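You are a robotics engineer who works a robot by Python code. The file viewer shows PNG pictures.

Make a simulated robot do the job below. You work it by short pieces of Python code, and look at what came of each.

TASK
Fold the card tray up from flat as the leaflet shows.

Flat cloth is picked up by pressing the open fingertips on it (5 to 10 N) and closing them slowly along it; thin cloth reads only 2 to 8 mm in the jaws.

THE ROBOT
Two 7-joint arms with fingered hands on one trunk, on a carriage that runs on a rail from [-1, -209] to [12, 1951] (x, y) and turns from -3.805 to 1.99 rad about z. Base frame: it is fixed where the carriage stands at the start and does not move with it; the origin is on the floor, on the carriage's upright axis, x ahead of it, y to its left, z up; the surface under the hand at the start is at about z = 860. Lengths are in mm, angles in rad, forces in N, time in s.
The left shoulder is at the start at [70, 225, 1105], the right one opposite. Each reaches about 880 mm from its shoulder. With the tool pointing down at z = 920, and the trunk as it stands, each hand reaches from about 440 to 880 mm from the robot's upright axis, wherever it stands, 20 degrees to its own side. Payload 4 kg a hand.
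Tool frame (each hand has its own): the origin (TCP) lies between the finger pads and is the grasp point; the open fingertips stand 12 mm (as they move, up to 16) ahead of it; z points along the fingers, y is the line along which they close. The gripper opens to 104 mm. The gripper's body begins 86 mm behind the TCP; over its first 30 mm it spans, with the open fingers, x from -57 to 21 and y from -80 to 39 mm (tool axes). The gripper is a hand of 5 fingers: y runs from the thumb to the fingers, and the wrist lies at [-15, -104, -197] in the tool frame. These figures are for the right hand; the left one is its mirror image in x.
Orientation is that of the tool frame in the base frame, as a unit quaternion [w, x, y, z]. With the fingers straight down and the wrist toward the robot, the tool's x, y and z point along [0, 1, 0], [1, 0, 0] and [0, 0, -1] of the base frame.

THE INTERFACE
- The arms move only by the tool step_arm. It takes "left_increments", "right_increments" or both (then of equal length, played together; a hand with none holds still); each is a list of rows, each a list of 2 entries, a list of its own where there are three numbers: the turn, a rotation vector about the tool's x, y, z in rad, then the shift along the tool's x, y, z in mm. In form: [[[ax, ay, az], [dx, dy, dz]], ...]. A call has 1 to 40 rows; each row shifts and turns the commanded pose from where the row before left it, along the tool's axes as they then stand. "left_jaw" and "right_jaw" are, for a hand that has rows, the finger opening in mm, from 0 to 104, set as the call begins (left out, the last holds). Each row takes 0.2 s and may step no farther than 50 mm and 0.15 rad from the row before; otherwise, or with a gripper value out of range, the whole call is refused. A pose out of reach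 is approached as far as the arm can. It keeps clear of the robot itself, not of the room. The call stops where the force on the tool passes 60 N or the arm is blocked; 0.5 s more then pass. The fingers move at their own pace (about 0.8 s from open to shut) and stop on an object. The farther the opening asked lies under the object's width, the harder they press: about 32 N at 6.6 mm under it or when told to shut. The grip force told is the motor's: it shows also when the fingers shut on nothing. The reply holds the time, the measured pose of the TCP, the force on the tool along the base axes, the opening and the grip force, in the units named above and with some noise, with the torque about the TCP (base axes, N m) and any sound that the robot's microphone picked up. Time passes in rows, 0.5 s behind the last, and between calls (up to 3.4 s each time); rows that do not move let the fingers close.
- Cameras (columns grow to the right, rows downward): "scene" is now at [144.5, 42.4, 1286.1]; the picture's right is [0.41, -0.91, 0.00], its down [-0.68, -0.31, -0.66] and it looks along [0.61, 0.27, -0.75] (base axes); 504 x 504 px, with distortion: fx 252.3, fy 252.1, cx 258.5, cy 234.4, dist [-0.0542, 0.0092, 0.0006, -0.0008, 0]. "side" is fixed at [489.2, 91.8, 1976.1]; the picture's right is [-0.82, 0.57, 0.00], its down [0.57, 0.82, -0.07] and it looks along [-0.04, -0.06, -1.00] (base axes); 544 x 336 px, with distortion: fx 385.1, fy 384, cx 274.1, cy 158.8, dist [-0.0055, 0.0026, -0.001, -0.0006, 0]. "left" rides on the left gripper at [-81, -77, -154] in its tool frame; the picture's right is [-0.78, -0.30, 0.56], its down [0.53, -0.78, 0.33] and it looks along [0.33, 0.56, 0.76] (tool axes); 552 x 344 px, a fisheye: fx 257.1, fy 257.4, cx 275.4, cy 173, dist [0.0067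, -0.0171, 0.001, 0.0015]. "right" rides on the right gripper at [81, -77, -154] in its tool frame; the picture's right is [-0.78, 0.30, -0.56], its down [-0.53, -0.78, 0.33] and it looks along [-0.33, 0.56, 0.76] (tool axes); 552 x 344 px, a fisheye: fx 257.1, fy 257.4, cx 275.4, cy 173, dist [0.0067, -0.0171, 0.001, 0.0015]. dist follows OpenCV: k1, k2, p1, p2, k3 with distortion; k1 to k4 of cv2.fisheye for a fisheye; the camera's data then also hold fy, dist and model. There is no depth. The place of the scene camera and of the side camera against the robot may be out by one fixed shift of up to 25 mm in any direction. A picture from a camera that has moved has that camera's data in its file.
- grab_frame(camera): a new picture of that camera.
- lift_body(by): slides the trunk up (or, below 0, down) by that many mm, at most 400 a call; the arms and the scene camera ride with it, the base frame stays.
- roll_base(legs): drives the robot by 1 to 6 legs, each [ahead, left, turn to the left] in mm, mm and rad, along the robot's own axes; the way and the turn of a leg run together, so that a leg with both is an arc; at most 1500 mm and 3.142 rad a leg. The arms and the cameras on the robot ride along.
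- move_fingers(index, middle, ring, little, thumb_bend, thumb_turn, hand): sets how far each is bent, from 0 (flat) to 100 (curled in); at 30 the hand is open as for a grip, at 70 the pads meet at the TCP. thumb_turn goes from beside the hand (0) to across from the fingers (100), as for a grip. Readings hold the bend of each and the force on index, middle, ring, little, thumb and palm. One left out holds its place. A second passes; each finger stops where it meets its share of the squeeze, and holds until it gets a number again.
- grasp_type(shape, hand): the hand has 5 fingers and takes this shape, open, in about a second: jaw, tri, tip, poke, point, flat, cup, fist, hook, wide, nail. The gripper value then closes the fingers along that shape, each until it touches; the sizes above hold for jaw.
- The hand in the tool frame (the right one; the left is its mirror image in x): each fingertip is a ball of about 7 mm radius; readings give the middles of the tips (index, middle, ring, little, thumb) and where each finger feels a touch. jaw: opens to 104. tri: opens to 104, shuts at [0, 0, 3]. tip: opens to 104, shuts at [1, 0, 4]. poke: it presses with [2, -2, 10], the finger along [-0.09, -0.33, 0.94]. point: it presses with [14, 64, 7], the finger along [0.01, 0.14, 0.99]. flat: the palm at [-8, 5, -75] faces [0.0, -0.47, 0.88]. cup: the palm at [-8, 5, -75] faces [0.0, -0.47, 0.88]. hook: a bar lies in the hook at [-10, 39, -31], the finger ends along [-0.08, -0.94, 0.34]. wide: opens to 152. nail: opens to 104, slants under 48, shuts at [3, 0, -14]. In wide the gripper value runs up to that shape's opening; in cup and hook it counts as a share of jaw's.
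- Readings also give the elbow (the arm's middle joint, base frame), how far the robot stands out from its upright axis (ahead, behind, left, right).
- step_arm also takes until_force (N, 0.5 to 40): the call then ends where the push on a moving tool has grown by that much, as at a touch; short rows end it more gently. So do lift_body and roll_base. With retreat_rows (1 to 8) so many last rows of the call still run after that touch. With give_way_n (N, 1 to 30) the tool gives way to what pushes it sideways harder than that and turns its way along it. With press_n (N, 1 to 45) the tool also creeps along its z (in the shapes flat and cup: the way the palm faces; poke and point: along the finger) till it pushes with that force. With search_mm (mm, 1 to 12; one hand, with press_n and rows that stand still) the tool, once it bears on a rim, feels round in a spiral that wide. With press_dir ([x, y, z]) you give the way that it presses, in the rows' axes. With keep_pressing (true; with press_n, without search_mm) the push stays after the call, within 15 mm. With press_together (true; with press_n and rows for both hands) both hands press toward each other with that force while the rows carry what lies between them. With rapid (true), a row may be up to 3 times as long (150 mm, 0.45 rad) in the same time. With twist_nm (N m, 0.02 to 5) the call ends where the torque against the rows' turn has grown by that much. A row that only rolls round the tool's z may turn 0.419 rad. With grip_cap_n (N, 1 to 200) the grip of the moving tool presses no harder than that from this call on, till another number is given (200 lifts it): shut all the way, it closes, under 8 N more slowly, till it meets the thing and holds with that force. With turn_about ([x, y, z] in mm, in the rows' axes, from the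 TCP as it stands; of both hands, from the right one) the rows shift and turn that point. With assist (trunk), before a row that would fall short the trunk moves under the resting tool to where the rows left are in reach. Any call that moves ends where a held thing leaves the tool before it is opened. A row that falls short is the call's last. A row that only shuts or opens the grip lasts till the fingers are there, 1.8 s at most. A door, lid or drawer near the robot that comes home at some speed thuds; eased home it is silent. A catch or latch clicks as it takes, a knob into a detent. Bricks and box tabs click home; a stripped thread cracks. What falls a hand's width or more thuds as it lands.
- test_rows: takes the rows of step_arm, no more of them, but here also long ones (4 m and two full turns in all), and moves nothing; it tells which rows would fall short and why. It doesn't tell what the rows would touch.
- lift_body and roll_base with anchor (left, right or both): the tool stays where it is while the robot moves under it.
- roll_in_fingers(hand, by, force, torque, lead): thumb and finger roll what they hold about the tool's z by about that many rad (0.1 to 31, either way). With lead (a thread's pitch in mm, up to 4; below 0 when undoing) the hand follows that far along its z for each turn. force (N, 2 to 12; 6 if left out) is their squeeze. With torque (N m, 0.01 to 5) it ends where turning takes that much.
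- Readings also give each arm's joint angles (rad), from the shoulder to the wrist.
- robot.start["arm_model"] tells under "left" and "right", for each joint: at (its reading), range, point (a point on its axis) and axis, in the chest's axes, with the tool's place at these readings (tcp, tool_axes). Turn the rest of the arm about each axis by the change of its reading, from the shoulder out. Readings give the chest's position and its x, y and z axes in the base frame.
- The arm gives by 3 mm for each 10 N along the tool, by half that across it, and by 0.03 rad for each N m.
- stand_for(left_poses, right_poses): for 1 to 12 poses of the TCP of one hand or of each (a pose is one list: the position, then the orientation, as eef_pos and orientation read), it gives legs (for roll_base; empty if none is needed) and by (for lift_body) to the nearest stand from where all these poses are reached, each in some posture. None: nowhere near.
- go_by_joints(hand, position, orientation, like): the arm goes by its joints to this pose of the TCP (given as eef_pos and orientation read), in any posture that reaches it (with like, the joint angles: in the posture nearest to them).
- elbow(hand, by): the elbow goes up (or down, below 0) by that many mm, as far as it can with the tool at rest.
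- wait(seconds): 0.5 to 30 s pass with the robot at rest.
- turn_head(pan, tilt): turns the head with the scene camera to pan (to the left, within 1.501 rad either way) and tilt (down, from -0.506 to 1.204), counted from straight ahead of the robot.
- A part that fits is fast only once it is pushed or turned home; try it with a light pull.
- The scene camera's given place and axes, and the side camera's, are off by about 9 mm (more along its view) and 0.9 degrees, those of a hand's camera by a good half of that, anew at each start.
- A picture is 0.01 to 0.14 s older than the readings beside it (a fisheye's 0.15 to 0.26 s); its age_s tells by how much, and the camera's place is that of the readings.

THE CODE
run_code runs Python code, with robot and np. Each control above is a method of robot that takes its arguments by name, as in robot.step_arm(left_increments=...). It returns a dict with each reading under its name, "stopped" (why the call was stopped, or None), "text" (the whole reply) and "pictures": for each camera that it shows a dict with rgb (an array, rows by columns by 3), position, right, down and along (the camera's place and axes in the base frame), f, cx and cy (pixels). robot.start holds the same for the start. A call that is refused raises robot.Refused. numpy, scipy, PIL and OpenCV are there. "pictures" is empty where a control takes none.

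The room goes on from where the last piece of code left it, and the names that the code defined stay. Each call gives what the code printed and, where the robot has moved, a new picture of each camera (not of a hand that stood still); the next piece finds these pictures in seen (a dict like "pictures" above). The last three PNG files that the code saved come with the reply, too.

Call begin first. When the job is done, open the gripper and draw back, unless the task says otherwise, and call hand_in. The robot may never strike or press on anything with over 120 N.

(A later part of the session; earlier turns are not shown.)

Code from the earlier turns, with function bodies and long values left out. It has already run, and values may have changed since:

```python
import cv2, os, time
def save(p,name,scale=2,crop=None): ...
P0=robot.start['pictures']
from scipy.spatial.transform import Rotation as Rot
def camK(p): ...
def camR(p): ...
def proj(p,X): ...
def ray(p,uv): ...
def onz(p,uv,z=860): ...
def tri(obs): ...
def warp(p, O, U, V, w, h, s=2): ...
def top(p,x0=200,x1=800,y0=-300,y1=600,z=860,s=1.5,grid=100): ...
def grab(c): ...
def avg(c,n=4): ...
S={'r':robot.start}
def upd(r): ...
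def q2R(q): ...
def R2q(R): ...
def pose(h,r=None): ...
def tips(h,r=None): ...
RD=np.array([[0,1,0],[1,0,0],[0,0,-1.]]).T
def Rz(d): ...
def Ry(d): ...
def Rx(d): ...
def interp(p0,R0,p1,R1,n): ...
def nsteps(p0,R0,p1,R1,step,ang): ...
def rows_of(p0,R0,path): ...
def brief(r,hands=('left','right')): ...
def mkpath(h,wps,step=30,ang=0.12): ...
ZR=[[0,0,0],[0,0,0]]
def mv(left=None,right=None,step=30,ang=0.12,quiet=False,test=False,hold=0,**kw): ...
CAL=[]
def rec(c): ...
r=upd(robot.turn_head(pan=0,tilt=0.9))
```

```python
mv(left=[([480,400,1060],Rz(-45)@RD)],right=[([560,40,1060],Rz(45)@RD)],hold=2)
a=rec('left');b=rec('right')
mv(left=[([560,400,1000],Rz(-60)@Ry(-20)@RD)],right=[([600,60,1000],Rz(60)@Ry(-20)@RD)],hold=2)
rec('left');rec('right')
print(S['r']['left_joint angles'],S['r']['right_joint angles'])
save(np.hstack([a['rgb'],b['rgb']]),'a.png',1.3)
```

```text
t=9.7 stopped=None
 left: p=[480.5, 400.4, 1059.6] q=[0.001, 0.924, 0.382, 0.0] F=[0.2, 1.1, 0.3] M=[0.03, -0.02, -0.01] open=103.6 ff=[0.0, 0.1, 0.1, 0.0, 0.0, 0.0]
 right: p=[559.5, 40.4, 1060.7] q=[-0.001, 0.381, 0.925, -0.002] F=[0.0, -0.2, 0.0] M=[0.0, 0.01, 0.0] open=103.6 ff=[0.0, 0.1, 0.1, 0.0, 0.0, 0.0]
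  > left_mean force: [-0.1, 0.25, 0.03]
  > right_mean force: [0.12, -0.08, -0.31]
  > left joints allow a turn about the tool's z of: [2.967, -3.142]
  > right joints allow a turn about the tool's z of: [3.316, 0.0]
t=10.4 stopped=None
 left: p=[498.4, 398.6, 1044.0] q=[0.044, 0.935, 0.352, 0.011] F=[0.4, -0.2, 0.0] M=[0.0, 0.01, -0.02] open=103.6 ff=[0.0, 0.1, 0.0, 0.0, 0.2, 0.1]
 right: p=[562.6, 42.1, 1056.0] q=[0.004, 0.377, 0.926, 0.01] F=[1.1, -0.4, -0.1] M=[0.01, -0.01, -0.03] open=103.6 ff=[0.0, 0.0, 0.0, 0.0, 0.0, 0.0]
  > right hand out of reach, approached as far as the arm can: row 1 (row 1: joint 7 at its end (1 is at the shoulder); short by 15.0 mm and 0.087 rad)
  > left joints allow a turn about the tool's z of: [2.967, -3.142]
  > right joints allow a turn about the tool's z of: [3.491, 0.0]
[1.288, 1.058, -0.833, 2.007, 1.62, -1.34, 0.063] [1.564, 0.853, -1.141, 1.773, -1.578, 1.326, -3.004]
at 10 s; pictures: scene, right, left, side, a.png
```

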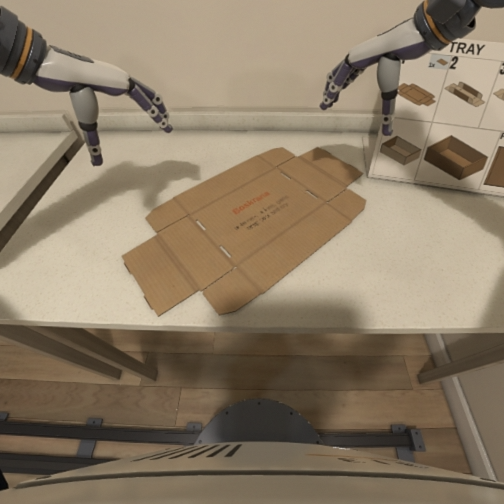

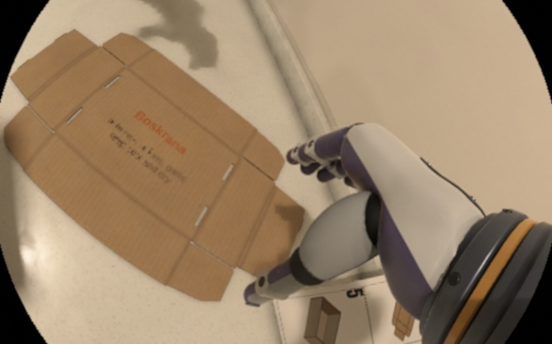

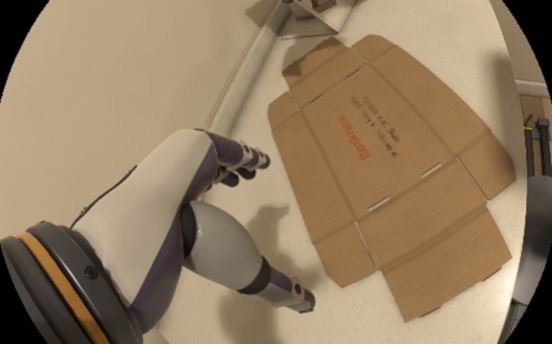

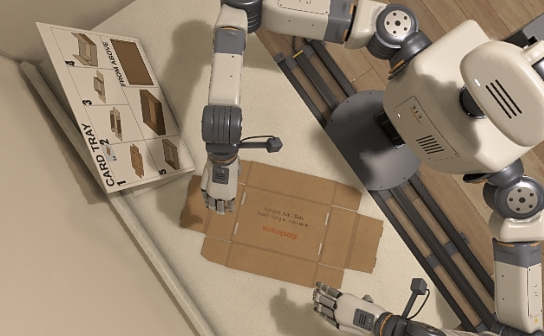

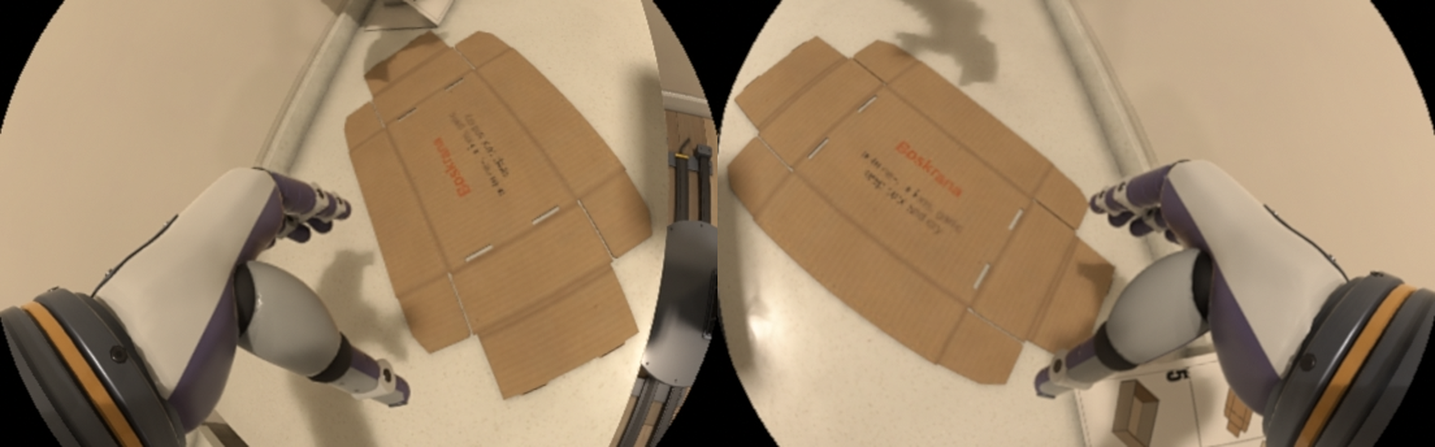

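```python
AM=robot.start['arm_model']
def fk(h,q,r=None,full=False):
    r=r or S['r']; m=AM[h]
    C=np.array(r['chest axes']).T; c=np.array(r['chest position'])
    R=np.eye(3); t=np.zeros(3); pts=[]; axs=[]
    for i in range(7):
        a=np.array(m['axis'][i]); a=a/np.linalg.norm(a); p=np.array(m['point'][i])
        pts.append(R@p+t); axs.append(R@a)
        Ri=Rot.from_rotvec(a*(q[i]-m['at'][i])).as_matrix(); ti=p-Ri@p
        t=R@ti+t; R=R@Ri
    P=C@(R@np.array(m['tcp'])+t)+c; Q=C@R@np.array(m['tool_axes']).T
    if full: return P,Q,np.array(pts)@C.T+c,np.array(axs)@C.T
    return P,Q
for h in ('left','right'): print(fk(h,S['r'][h+'_joint angles'])[0],pose(h)[0])
def ik(h,p,R,q0,r=None,it=80):
    q=np.array(q0,float); rg=np.array(AM[h]['range']); 
    for k in range(it):
        P,Q,pts,axs=fk(h,q,r,True)
        e=np.r_[(p-P)/300,Rot.from_matrix(R@Q.T).as_rotvec()]
        J=np.vstack([np.cross(axs,P-pts).T/300,axs.T])
        if np.linalg.norm(e)<1e-4: break
        dq=J.T@np.linalg.solve(J@J.T+1e-3*np.eye(6),e)
        dq*=min(1,0.3/np.abs(dq).max()); q=np.clip(q+dq,rg[:,0]+0.02,rg[:,1]-0.02)
    return q,np.linalg.norm(e[:3])*300,np.linalg.norm(e[3:])
mv(right=[([480,20,1200],Rz(30)@RD)],hold=1)
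p,R=pose('right')
print(ik('right',p,R,S['r']['left_joint angles']))
```

```text
[ 497.89  398.92 1043.09] [ 498.4  398.6 1044. ]
[ 563.13   40.65 1055.45] [ 562.6   42.1 1056. ]
t=12.2 stopped=None
 right: p=[479.4, 17.8, 1200.2] q=[0.0, 0.498, 0.867, -0.001] F=[-0.4, -0.1, -0.1] M=[0.04, 0.0, -0.02] open=103.7 ff=[0.0, 0.1, 0.0, 0.1, 0.1, 0.0]
  > right joints allow a turn about the tool's z of: [2.443, -0.349]
(array([ 1.76,  0.79, -0.84,  1.83,  1.59, -1.82,  0.54]), np.float64(0.0007520010585522436), np.float64(1.935549326869011e-06))
at 12 s; pictures: scene, right, side
```

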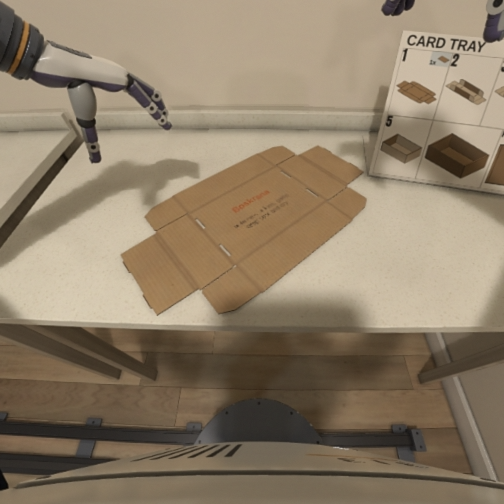

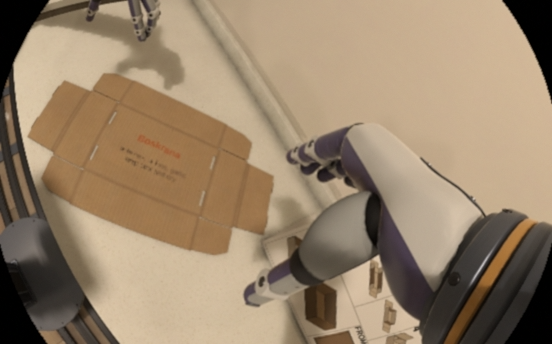

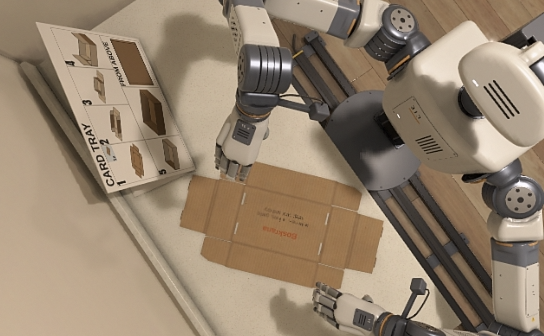

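```python
rec('right')
q0=np.array(S['r']['right_joint angles']); print(q0)
pt=np.array([450,60,1200.]);Rt=Rz(45)@Ry(-20)@RD
q1=ik('right',pt,Rt,S['r']['left_joint angles']);print(q1);q1=q1[0]
for s in np.linspace(0,1,11): print(fk('right',q0+(q1-q0)*s)[0])
```

```text
[ 1.89  0.85 -1.02  1.83 -1.47  1.71 -2.62]
(array([ 1.59,  0.93, -0.69,  2.1 ,  1.63, -1.42,  0.45]), np.float64(3.235387216509584e-05), np.float64(9.133187992761467e-08))
[ 480.08   18.65 1201.85]
[ 429.38  107.67 1238.34]
[ 372.56  159.3  1313.19]
[ 339.97  165.76 1407.05]
[ 350.2   137.56 1490.14]
[ 400.68   96.57 1534.46]
[ 469.27   64.2  1525.27]
[ 525.39   51.42 1466.17]
[ 544.2   55.4 1376. ]
[ 516.43   63.32 1279.94]
[ 450.   60. 1200.]
at 12 s; pictures: none, as the robot has not moved
```

```python
try:
    r=upd(robot.go_by_joints(hand='right',position=[float(x) for x in pt],orientation=R2q(Rt),like=[float(x) for x in q1])); brief(r); print(r['right_joint angles'])
except robot.Refused as e: print(e)
```

```text
t=17.4 stopped=None
 left: p=[500.1, 398.4, 1044.9] q=[0.043, 0.935, 0.352, 0.01] F=[-0.5, -0.5, 0.7] M=[-0.01, -0.01, 0.01] open=103.6 ff=[0.0, 0.0, 0.1, 0.0, 0.1, 0.0]
 right: p=[448.7, 60.4, 1199.5] q=[0.067, 0.378, 0.909, 0.162] F=[0.2, -0.3, 0.0] M=[0.0, 0.0, 0.01] open=103.7 ff=[0.0, 0.0, 0.1, 0.0, 0.0, 0.0]
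[1.672, 0.974, -0.796, 2.091, 1.665, -1.358, 0.443]
at 17 s; pictures: scene, right, side
```

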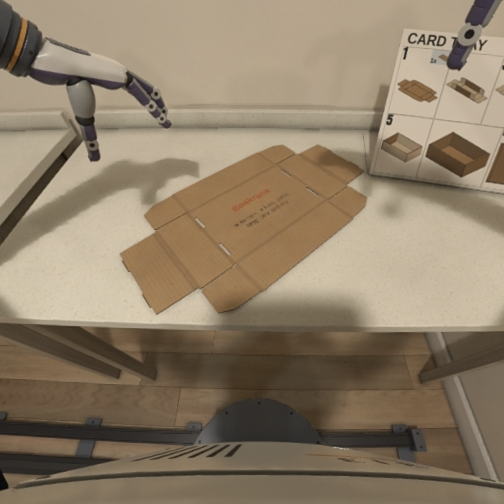

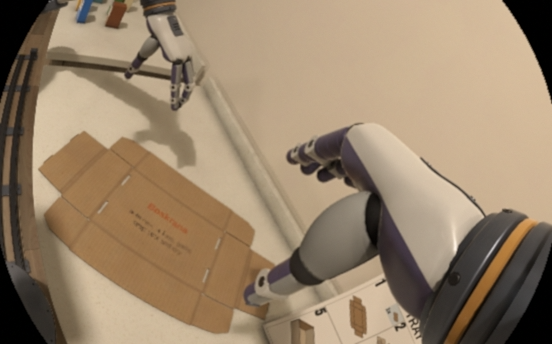

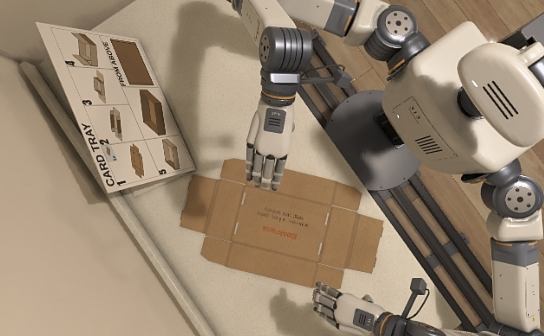

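```python
rec('right')
mv(left=[([540,370,980],Rz(-70)@Ry(-20)@RD)],right=[([560,60,980],Rz(70)@Ry(-20)@RD)],hold=2)
a=rec('left');b=rec('right');rec('scene');rec('side')
mv(left=[([480,330,940],Rz(-40)@Ry(0)@RD)],right=[([520,90,940],Rz(30)@Ry(0)@RD)],hold=2)
c=rec('left');d=rec('right');rec('scene');rec('side')
save(np.vstack([np.hstack([a['rgb'],b['rgb']]),np.hstack([c['rgb'],d['rgb']])]),'a.png',1.3)
```

```text
t=19.9 stopped=None
 left: p=[540.0, 371.3, 980.4] q=[0.171, 0.97, 0.17, 0.029] F=[-0.5, -0.6, -0.7] M=[-0.03, 0.02, 0.01] open=103.6 ff=[0.0, 0.0, 0.1, 0.0, 0.1, 0.1]
 right: p=[559.7, 59.3, 978.8] q=[0.028, 0.167, 0.97, 0.171] F=[0.0, 0.1, -0.8] M=[-0.03, 0.0, 0.01] open=103.7 ff=[0.0, 0.0, 0.1, 0.0, 0.0, 0.1]
  > left_mean force: [-0.11, 0.02, -0.24]
  > right_mean force: [0.15, -0.12, 0.03]
  > left joints allow a turn about the tool's z of: [2.618, -3.142]
  > right joints allow a turn about the tool's z of: [3.142, -2.618]
t=22.1 stopped=None
 left: p=[479.1, 329.9, 938.9] q=[-0.001, 0.906, 0.423, -0.001] F=[-0.2, 0.2, -0.1] M=[0.01, -0.01, 0.0] open=103.6 ff=[0.0, 0.0, 0.0, 0.1, 0.0, 0.0]
 right: p=[520.1, 89.3, 941.1] q=[0.003, 0.502, 0.865, -0.002] F=[0.1, 0.8, -0.7] M=[0.0, 0.0, 0.01] open=103.7 ff=[0.0, 0.1, 0.1, 0.0, 0.1, 0.1]
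  > left_mean force: [-0.12, -0.09, 0.22]
  > right_mean force: [-0.1, -0.06, 0.04]
  > left joints allow a turn about the tool's z of: [3.491, -2.793]
  > right joints allow a turn about the tool's z of: [2.793, -3.491]
at 22 s; pictures: scene, right, left, side, a.png
```

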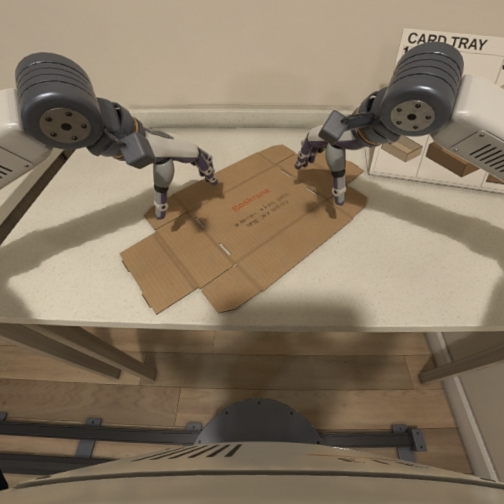

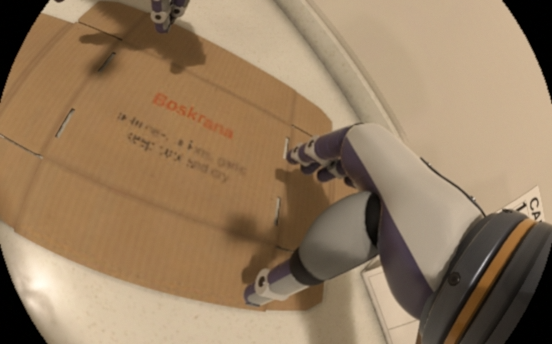

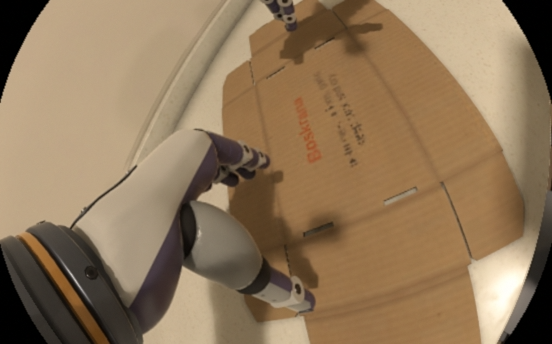

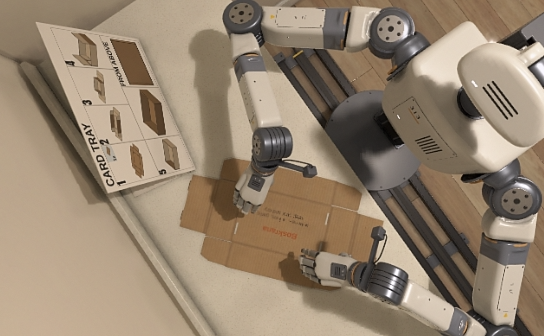

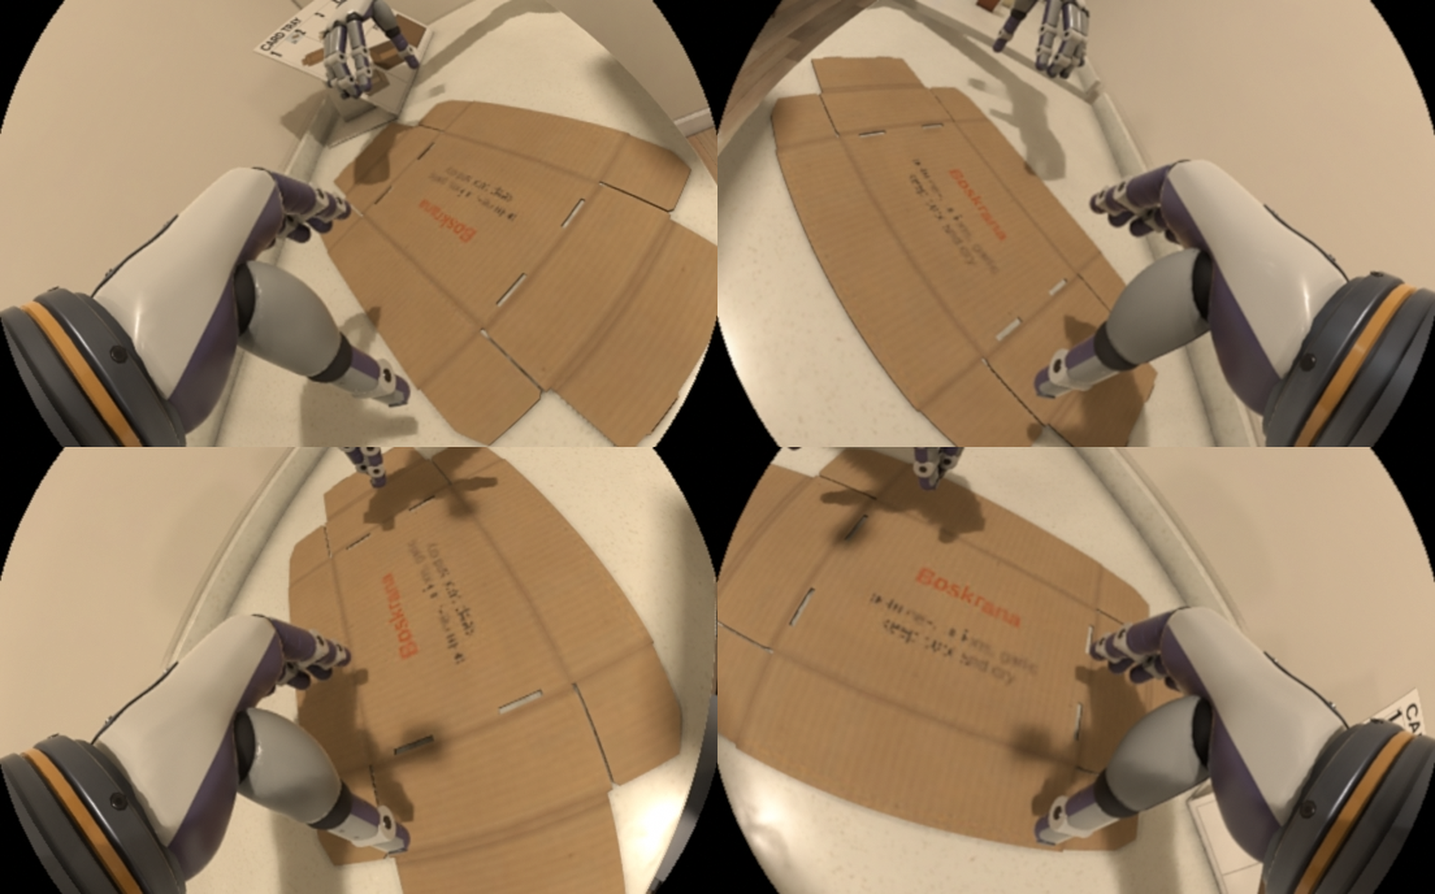

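```python
for i,p in enumerate(CAL): print(i,p['cam'],p['position'])
def cardimg(p,c,th,z=862,W=640,H=380,s=2):
    U=Rz(th)@[1,0,0]; V=Rz(th)@[0,1,0]
    return warp(p,np.array([c[0],c[1],z])-U*W/2+V*H/2,U,-V,W,H,s).copy()
C0=(522,202);TH0=-49.5
save(cardimg(CAL[8],C0,TH0),'a.png',1);save(cardimg(CAL[9],C0,TH0),'b.png',1)
```

```text
0 scene [ 144.5   42.4 1286.1]
1 left [ 380.8  318.8 1314.2]
2 right [ 470.5   94.6 1331.7]
3 side [ 489.2   91.8 1976.1]
4 scene [ 150.1  197.1 1279.3]
5 left [ 421.9  356.3 1255.4]
6 right [ 441.3   68.5 1254.3]
7 side [ 489.2   91.8 1976.1]
8 left [ 368.   398.  1213.9]
9 right [ 449.7   43.  1213.9]
10 left [ 380.   415.5 1192.2]
11 right [ 449.    39.4 1208.4]
12 right [ 372.4   47.7 1353.6]
13 right [ 302.8   27.  1317.4]
14 left [ 420.6  461.4 1099.5]
15 right [ 441.8  -32.5 1097.6]
16 scene [ 150.5  197.5 1281.2]
17 side [ 489.2   91.8 1976.1]
18 left [ 369.4  315.6 1093.1]
19 right [ 414.3  120.1 1094.7]
20 scene [ 150.2  197.6 1280.2]
21 side [ 489.2   91.8 1976.1]
at 22 s; pictures: a.png, b.png
```

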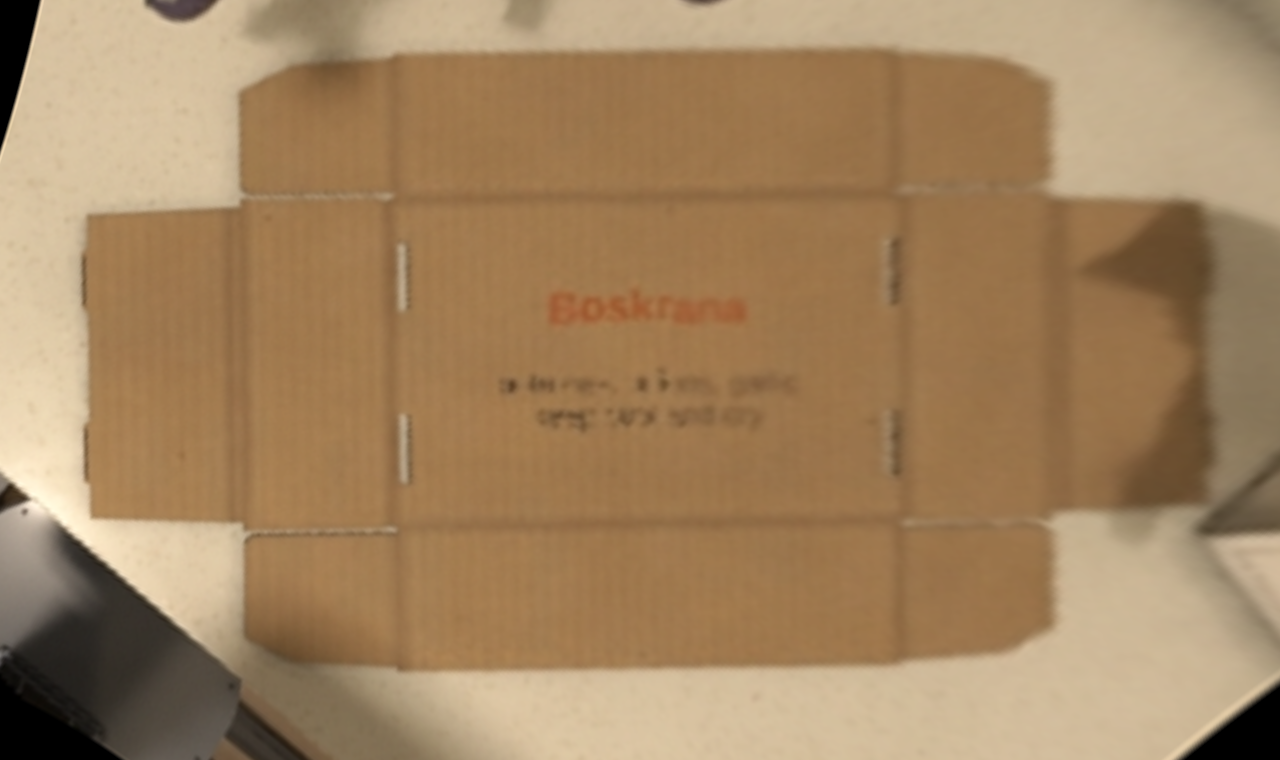

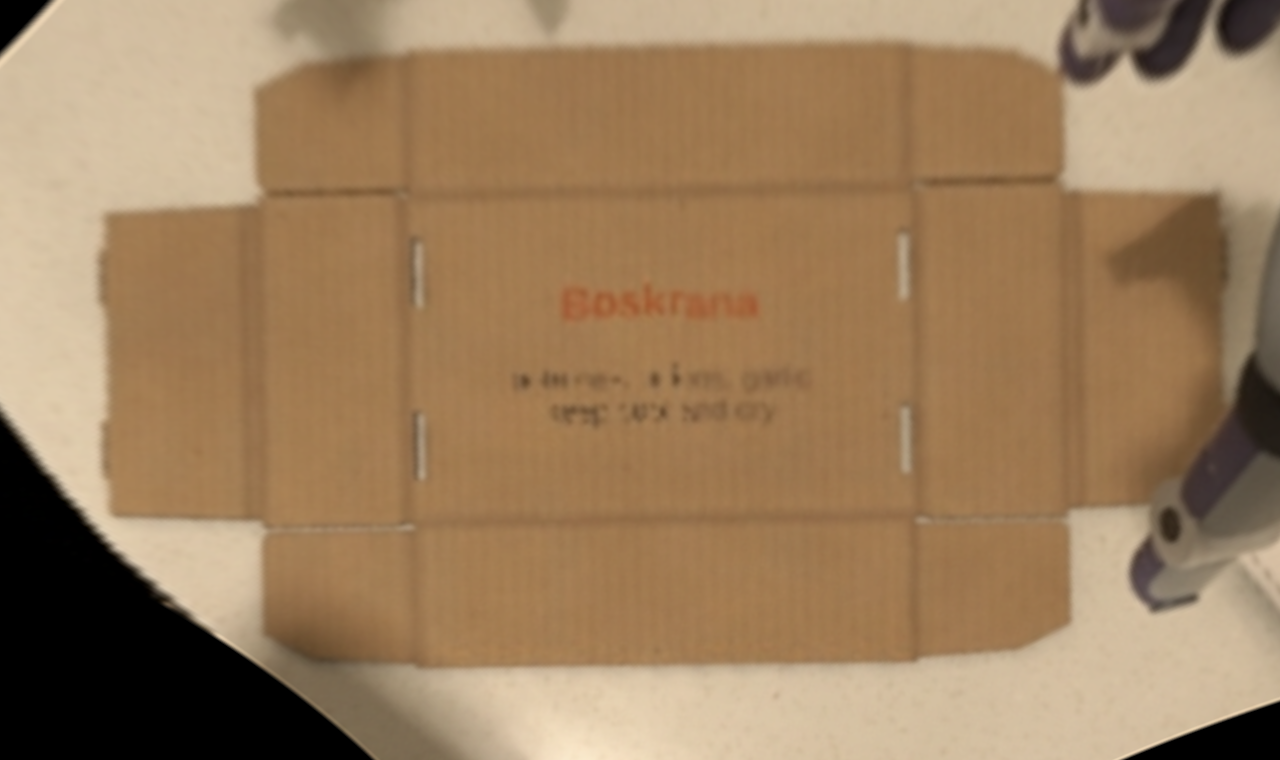

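```python
from scipy.optimize import least_squares
CORR={c:np.zeros(6) for c in ('left','right','scene','side')}
SHIFT=np.zeros(3)
def fix(p,c=None,corr=None,shift=None):
    c=c or p['cam']; x=CORR[c] if corr is None else corr
    R=camR(p); u,s,vt=np.linalg.svd(R); R=u@vt
    q=dict(p); q['position']=p['position']+R.T@x[:3]
    R2=Rot.from_rotvec(x[3:]).as_matrix()@R
    q['right'],q['down'],q['along']=R2
    return q
def feat(im):
    im=im.astype(np.float32)+5
    g=np.log(im[...,2]); a=np.log(im[...,0]/im[...,2])
    return np.dstack([cv2.GaussianBlur(g,(0,0),1.5),cv2.GaussianBlur(a,(0,0),1.5)*2])
FP=[(256,92),(262,195),(106,213),(110,515),(264,525),(266,635),(316,660),(418,274),(420,446),(904,265),(905,438),(1068,622),(1068,512),(1062,188),(1217,193),(660,303),(585,395),(720,395),(412,52),(418,664),(915,658),(908,44)]
def px2w(q,c=C0,th=TH0,z=862,W=640,H=380,s=2):
    U=Rz(th)@[1,0,0]; V=Rz(th)@[0,1,0]
    return np.array([c[0],c[1],z])-U*W/2+V*H/2+U*q[0]/s-V*q[1]/s
def match(use_fix,rad):
    ref=feat(cardimg(CAL[9],C0,TH0)); obs=[]
    for i,p in enumerate(CAL):
        pf=fix(p) if use_fix else p
        im=feat(cardimg(pf,C0,TH0,W=840,H=580))
        for j,(x,y) in enumerate(FP):
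            w=44 if j in (7,8,9,10,15,16,17) else 32
            T=ref[y-w:y+w+1,x-w:x+w+1]
            if use_fix:
                d=XP[j]-px2w((x,y)); U=Rz(TH0)@[1,0,0]; V=Rz(TH0)@[0,1,0]; x0=int(x+2*d@U)+200;y0=int(y-2*d@V)+200
            else: x0,y0=x+200,y+200
            Sx=im[y0-w-rad:y0+w+rad+1,x0-w-rad:x0+w+rad+1]
            m=cv2.matchTemplate(Sx,T,cv2.TM_CCOEFF_NORMED); _,v,_,l=cv2.minMaxLoc(m)
            if v>(0.8 if j in (7,8,9,10,15,16,17) else 0.95) and 0<l[0]<2*rad and 0<l[1]<2*rad:
                X=px2w((x0+l[0]-rad,y0+l[1]-rad),W=840,H=580); obs.append((i,j,proj(pf,X)[0]))
    return obs
cams=['left','right','scene','side']
def bundle(obs):
    X0=np.array([px2w(q) for q in FP])
    def res(v):
        X=np.c_[v[25:].reshape(-1,2),np.full(len(FP),v[24])]; out=[]
        pf=[fix(p,corr=v[6*cams.index(p['cam']):][:6]*[1,1,1,.001,.001,.001]) for p in CAL]
        for i,j,uv in obs: out.append(proj(pf[i],X[j])[0]-uv)
        pri=v[:24]/np.array([5,5,5,9,9,9]*2+[20,20,20,16,16,16]*2)
        return np.r_[np.ravel(out)/0.7,pri,(v[24]-862)/5]
    s=least_squares(res,np.r_[np.zeros(24),862,X0[:,:2].ravel()],loss='soft_l1',max_nfev=40)
    e=res(s.x)[:2*len(obs)].reshape(-1,2)*0.7
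    for k,c in enumerate(cams): CORR[c]=s.x[6*k:6*k+6]*[1,1,1,.001,.001,.001]; print(c,s.x[6*k:6*k+6])
    print('z',s.x[24])
    for i in range(len(CAL)):
        m=[k for k,o in enumerate(obs) if o[0]==i]
        if m: print(i,CAL[i]['cam'],len(m),np.median(np.linalg.norm(e[m],axis=1)).round(2),end=' | ')
    return np.c_[s.x[25:].reshape(-1,2),np.full(len(FP),s.x[24])]
t=time.time()
obs=match(False,90);XP=bundle(obs);print(time.time()-t)
obs=match(True,16);XP=bundle(obs)
```

```text
left [ 4.45 -4.38  3.33  5.35 -4.26 -0.62]
right [-7.41  4.37 -0.99  1.47  1.17 -0.05]
scene [ 2.68 24.04 27.04  4.92  5.58  5.3 ]
side [ 4.19 -7.74 21.79 13.94 -3.94 -3.92]
z 856.7945800856749
0 scene 16 1.03 | 1 left 19 0.67 | 2 right 15 0.61 | 3 side 17 0.22 | 4 scene 19 0.27 | 5 left 16 0.74 | 6 right 15 0.67 | 7 side 18 0.17 | 8 left 19 1.51 | 9 right 22 0.61 | 10 left 18 0.71 | 11 right 20 0.49 | 12 right 19 0.41 | 13 right 18 1.25 | 14 left 12 1.11 | 15 right 15 1.21 | 16 scene 18 0.33 | 17 side 15 0.18 | 18 left 11 0.7 | 19 right 10 1.12 | 20 scene 14 0.33 | 21 side 14 0.2 | 50.5014705657959
left [ 3.36 -5.44  4.32  7.64 -7.2  -0.28]
right [-6.84  3.55 -0.73  2.    2.44  0.24]
scene [ 2.6  22.33 27.23  6.27  5.59  5.65]
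side [ 5.84  3.66 21.42  3.86 -2.53 -4.48]
z 858.1064898214289
0 scene 17 1.04 | 1 left 18 0.64 | 2 right 14 0.39 | 3 side 16 0.13 | 4 scene 17 0.31 | 5 left 15 0.61 | 6 right 14 0.59 | 7 side 17 0.14 | 8 left 10 1.7 | 9 right 21 0.61 | 10 left 18 0.4 | 11 right 20 0.43 | 12 right 19 0.33 | 13 right 15 1.53 | 14 left 10 0.67 | 15 right 9 1.06 | 16 scene 17 0.38 | 17 side 15 0.14 | 18 left 7 0.37 | 19 right 8 0.64 | 20 scene 12 0.37 | 21 side 12 0.14 |
at 22 s; pictures: none, as the robot has not moved
```

```python
mv(left=[([520,340,960],Rz(-90)@RD)],right=[([520,90,960],Rz(90)@RD)],quiet=True)
for h in ('left','right'): r=upd(robot.grasp_type(shape='nail',hand=h))
print(r['right_fingertips'],r['right_bend'],r['right_opening'])
ims=[]
for o in (104,48,30,0):
    r=upd(robot.step_arm(right_increments=[ZR]*4,right_jaw=o)); print(o,r['right_fingertips'],r['right_bend'],r['right_opening'])
    a=avg('right',2); b=avg('scene',2)
    ims.append(np.hstack([cv2.resize(a['rgb'][120:330,200:410],(420,420),interpolation=cv2.INTER_CUBIC),cv2.resize(b['rgb'][110:250,255:395],(420,420),interpolation=cv2.INTER_CUBIC)]))
save(np.vstack([np.hstack(ims[:2]),np.hstack(ims[2:])]),'a.png',1)
```

```text
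[[-0.2, 57.2, 1.7], [-8.6, -3.8, -45.9], [-24.2, -7.3, -52.6], [-37.2, -9.2, -56.5], [0.0, -59.1, 1.2]] [31.0, 92.0, 94.0, 93.0, 30.0, 97.0] 97.4
104 [[-0.2, 57.2, 1.7], [-8.7, -4.8, -47.2], [-25.2, -7.3, -54.6], [-35.4, -9.1, -62.1], [-0.1, -60.2, 1.9]] [31.0, 93.0, 95.0, 96.0, 30.0, 97.0] 97.4
48 [[0.7, 30.5, -14.1], [-8.7, -4.8, -47.2], [-25.2, -7.3, -54.6], [-37.1, -8.1, -61.9], [1.3, -32.1, -15.0]] [60.0, 93.0, 95.0, 96.0, 38.0, 100.0] 48.3
30 [[2.6, 22.3, -13.6], [-8.7, -4.8, -47.2], [-25.2, -7.3, -54.6], [-35.6, -8.4, -61.7], [1.9, -22.8, -14.8]] [70.0, 93.0, 95.0, 96.0, 50.0, 100.0] 30.1
0 [[5.3, 3.3, -14.4], [-8.5, -3.6, -54.4], [-25.8, -7.2, -62.4], [-35.5, -8.3, -67.1], [2.2, -6.1, -15.1]] [77.0, 97.0, 99.0, 100.0, 52.0, 100.0] 0.0
at 35 s; pictures: scene, right, left, side, a.png
```

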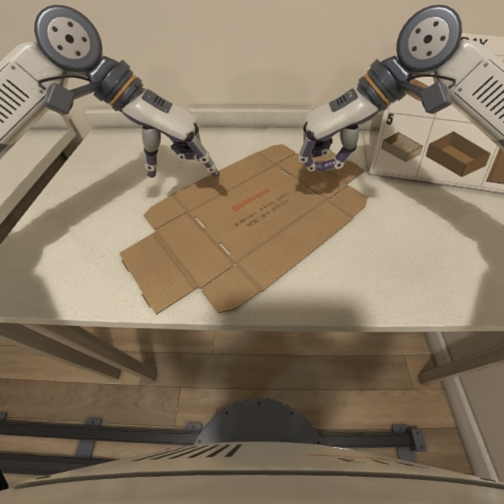

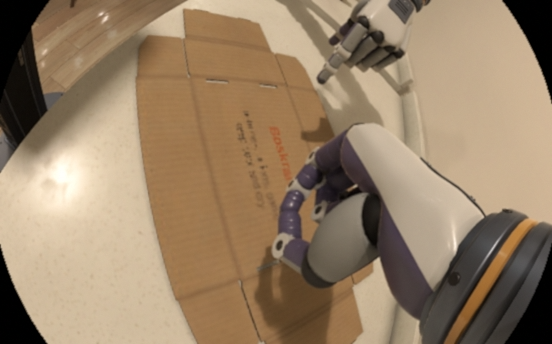

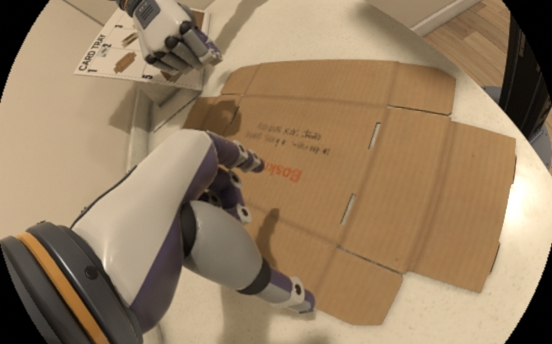

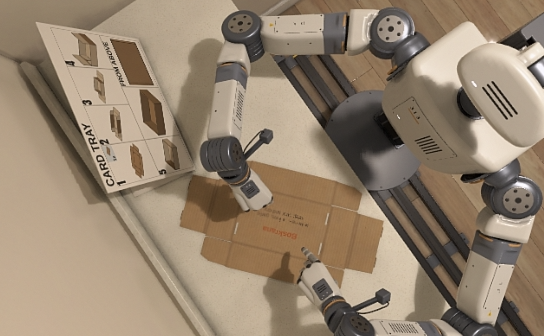

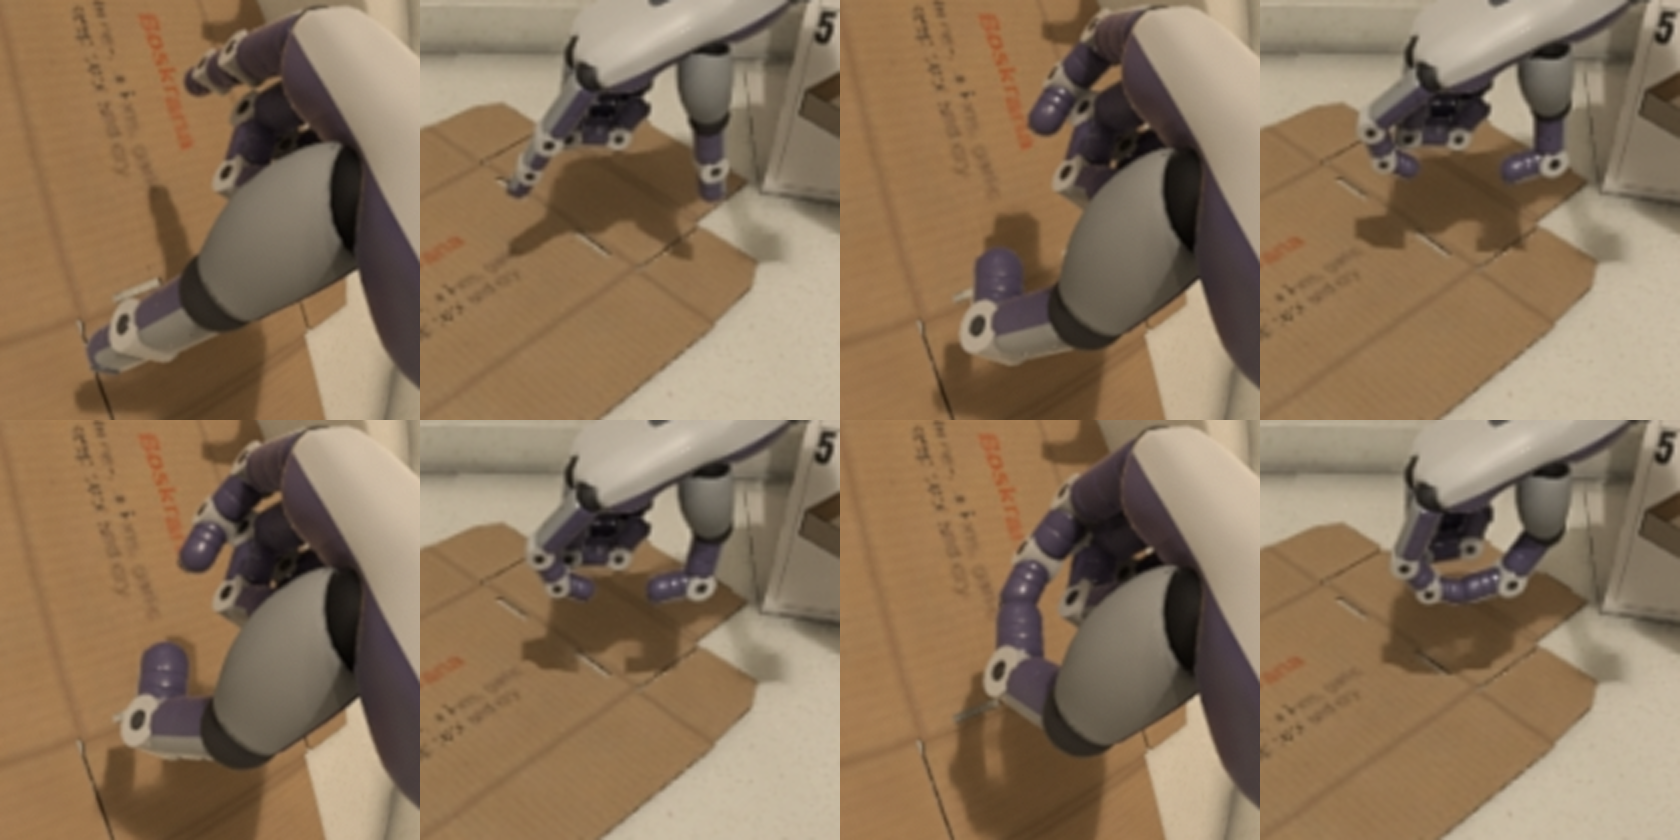

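```python
print(XP)
print('left table edge',onz(fix(CAL[4]),[(0,243),(88,132),(0,322),(503,329)],857), 'leaflet',onz(fix(CAL[4]),[(370,176),(503,193)],857))
mv(left=[([500,520,1020],Rz(-60)@RD)],quiet=True)
r=upd(robot.grasp_type(shape='jaw',hand='right'))
mv(right=[([520,195,900],Rz(100)@RD)],hold=1)
mv(right=[[520,195,855]],step=3,until_force=3)
print(tips('right'))
```

```text
[[499.25 439.61 858.11]
 [461.68 404.88 858.11]
 [404.38 458.58 858.11]
 [293.69 357.76 858.11]
 [336.7  296.74 858.11]
 [296.64 260.   858.11]
 [303.47 232.54 858.11]
 [482.63 318.99 858.11]
 [417.65 262.68 858.11]
 [642.34 136.58 858.11]
 [577.62  80.31 858.11]
 [560.74 -41.31 858.11]
 [602.18  -5.67 858.11]
 [722.67 101.29 858.11]
 [770.22  41.61 858.11]
 [549.85 216.38 858.11]
 [490.82 215.25 858.11]
 [534.45 163.96 858.11]
 [550.57 406.24 858.11]
 [333.76 192.34 858.11]
 [497.82   5.03 858.11]
 [727.46 205.71 858.11]]
left table edge [[ 424.42  714.02  857.  ]
 [ 836.    714.6   857.  ]
 [ 269.33  609.91  857.  ]
 [ 268.63 -187.54  857.  ]] leaflet [[ 634.97  -68.48  857.  ]
 [ 584.11 -378.27  857.  ]]
t=42.3 stopped=None
 right: p=[520.0, 195.6, 898.2] q=[0.0, -0.088, 0.996, 0.0] F=[0.3, -0.5, -0.6] M=[-0.01, 0.01, -0.05] open=98.9 ff=[0.1, 0.1, 0.1, 0.0, 0.0, 0.0]
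  > right joints allow a turn about the tool's z of: [3.491, -2.269]
t=45.1 stopped=stopped in row 11 (right hand): the force on the tool changed by as much as was asked; the commanded pose now lies on the row's line, as far along as the tool got
 right: p=[519.6, 196.3, 873.8] q=[0.0, -0.088, 0.996, 0.001] F=[-0.6, -0.4, 0.0] M=[0.05, 0.01, 0.02] open=98.8 ff=[0.0, 0.6, 0.1, 0.1, 0.0, 0.0]
  > right_touch: [-, [-9.0, 62.3, 10.6], -, -, -]
  > right joints allow a turn about the tool's z of: [3.491, -2.269]
  > stopped in row 11 (right hand): the force on the tool changed by as much as was asked; the commanded pose now lies on the row's line, as far along as the tool got
[[504.19 253.18 871.02]
 [519.66 255.84 869.72]
 [536.18 258.88 874.02]
 [551.76 259.78 893.42]
 [530.41 137.89 872.48]]
at 45 s; pictures: scene, right, left, side
```

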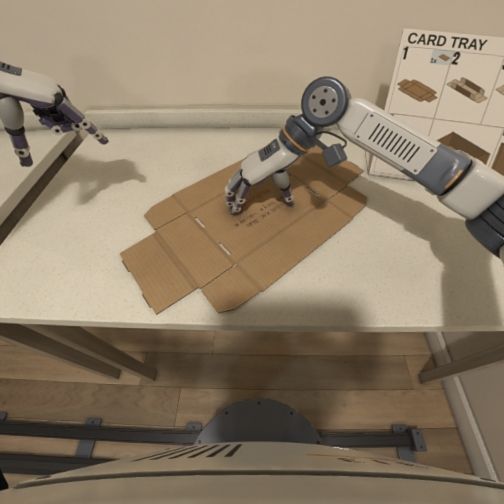

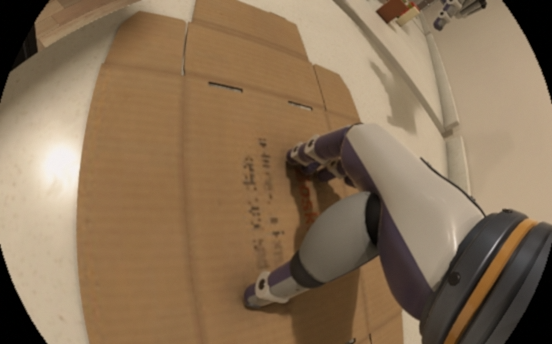

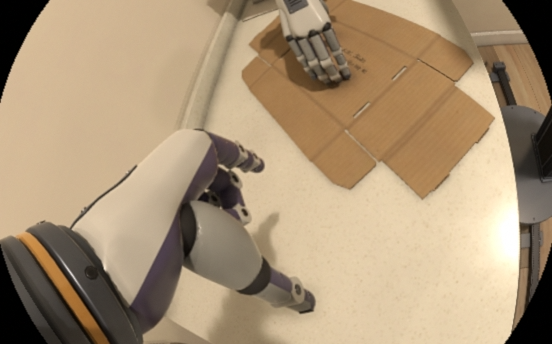

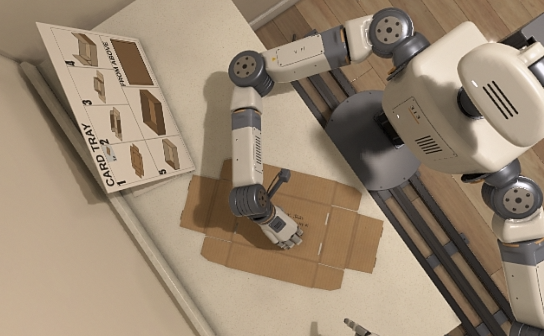

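```python
import inspect
def bundle(obs,z0=862.7):
    X0=XP
    def res(v):
        X=np.c_[v[24:].reshape(-1,2),np.full(len(FP),z0)]; out=[]
        pf=[fix(p,corr=v[6*cams.index(p['cam']):][:6]*[1,1,1,.001,.001,.001]) for p in CAL]
        for i,j,uv in obs: out.append(proj(pf[i],X[j])[0]-uv)
        pri=v[:24]/np.array([4,4,4,7,7,7]*2+[20,20,20,16,16,16]*2)
        return np.r_[np.ravel(out)/0.7,pri]
    s=least_squares(res,np.r_[np.zeros(24),X0[:,:2].ravel()],loss='soft_l1',max_nfev=25)
    e=res(s.x)[:2*len(obs)].reshape(-1,2)*0.7
    for k,c in enumerate(cams): CORR[c]=s.x[6*k:6*k+6]*[1,1,1,.001,.001,.001]; print(c,s.x[6*k:6*k+6])
    print(np.median(np.linalg.norm(e,axis=1)))
    return np.c_[s.x[24:].reshape(-1,2),np.full(len(FP),z0)]
XP=bundle(obs)
c=XP[7:11].mean(0); u=(XP[9]+XP[10]-XP[7]-XP[8])/2; th=np.degrees(np.arctan2(u[1],u[0])); print(c,th,np.linalg.norm(u))
print((XP-c)@Rz(th))
p,R=pose('right')
r=upd(robot.step_arm(right_increments=[ZR]*5,press_n=7)); brief(r,['right'])
p,R=pose('right')
mv(right=[p+[10,100,0]],step=8,press_n=7)
```

```text
left [-0.26 -7.14  1.45  7.4  -8.25  0.3 ]
right [-3.42  1.95 -3.49  1.07  3.47 -0.19]
scene [ 2.85 18.66 23.61  6.7   6.16  5.66]
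side [ 4.21  2.38 16.59  5.13 -3.49 -4.26]
0.46727255376682414
[530.76 199.75 862.7 ] -48.80263751383014 242.75406322416632
[[-201.01  135.      0.  ]
 [-199.72   83.98    0.  ]
 [-277.82   76.11    0.  ]
 [-275.15  -73.56    0.  ]
 [-200.44  -81.5     0.  ]
 [-199.44 -135.71    0.  ]
 [-174.22 -148.66    0.  ]
 [-121.25   43.02    0.  ]
 [-121.51  -43.02    0.  ]
 [ 121.5    42.93    0.  ]
 [ 121.25  -42.93    0.  ]
 [ 201.59 -135.61    0.  ]
 [ 202.08  -80.92    0.  ]
 [ 200.9    80.26    0.  ]
 [ 277.13   76.74    0.  ]
 [   0.53   25.92    0.  ]
 [ -37.49  -19.27    0.  ]
 [  29.89  -20.25    0.  ]
 [-142.05  151.6     0.  ]
 [-123.71 -152.63    0.  ]
 [ 125.26 -152.58    0.  ]
 [ 125.43  152.63    0.  ]]
t=48.3 stopped=None
 right: p=[518.9, 196.5, 873.5] q=[0.002, -0.088, 0.996, 0.006] F=[-0.8, -1.1, 6.6] M=[0.38, 0.04, 0.02] open=98.7 ff=[0.0, 6.3, 0.1, 0.0, 0.1, 0.1]
  > left_mean force: [-0.13, -0.1, 0.19]
  > right_mean force: [0.46, -0.34, 4.55]
  > right_touch: [-, [-7.6, 61.9, 11.0], -, -, -]
  > right joints allow a turn about the tool's z of: [3.491, -2.269]
t=51.5 stopped=None
 right: p=[529.5, 294.3, 873.4] q=[0.002, -0.089, 0.996, 0.008] F=[0.2, -3.3, 7.6] M=[0.41, 0.0, 0.04] open=98.7 ff=[0.1, 6.9, 0.0, 0.0, 0.0, 0.0]
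  > right_touch: [-, [-8.9, 62.3, 11.3], -, -, -]
  > right joints allow a turn about the tool's z of: [3.316, -1.396]
at 52 s; pictures: scene, right, side
```

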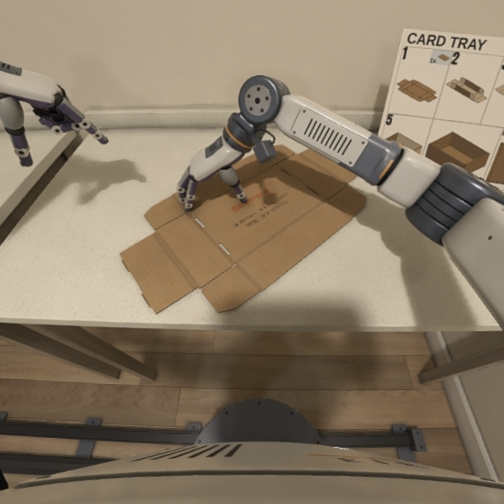

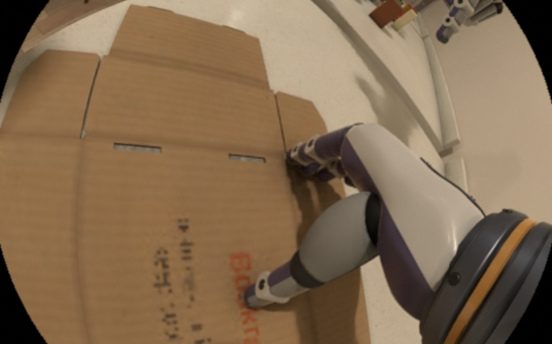

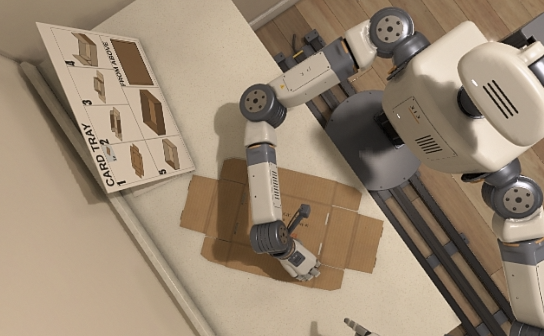

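```python
p,R=pose('right')
mv(right=[p+[0,0,60],([500,60,960],Rz(45)@RD)],quiet=True)
for h in ('left','right'): r=upd(robot.grasp_type(shape='flat',hand=h)); print(r[h+'_fingertips'],r[h+'_bend'])
```

```text
[[-11.1, 93.7, -21.9], [11.3, 100.7, -13.2], [32.7, 92.9, -19.2], [55.4, 66.7, -27.2], [-47.9, 51.8, -45.4]] [3.0, 5.0, 4.0, 15.0, 33.0, 11.0]
[[10.8, 94.2, -22.3], [-11.0, 103.4, -15.2], [-32.0, 90.8, -17.0], [-53.0, 72.6, -31.1], [49.3, 52.3, -45.5]] [0.0, 2.0, 7.0, 6.0, 32.0, 8.0]
at 58 s; pictures: scene, right, left, side
```

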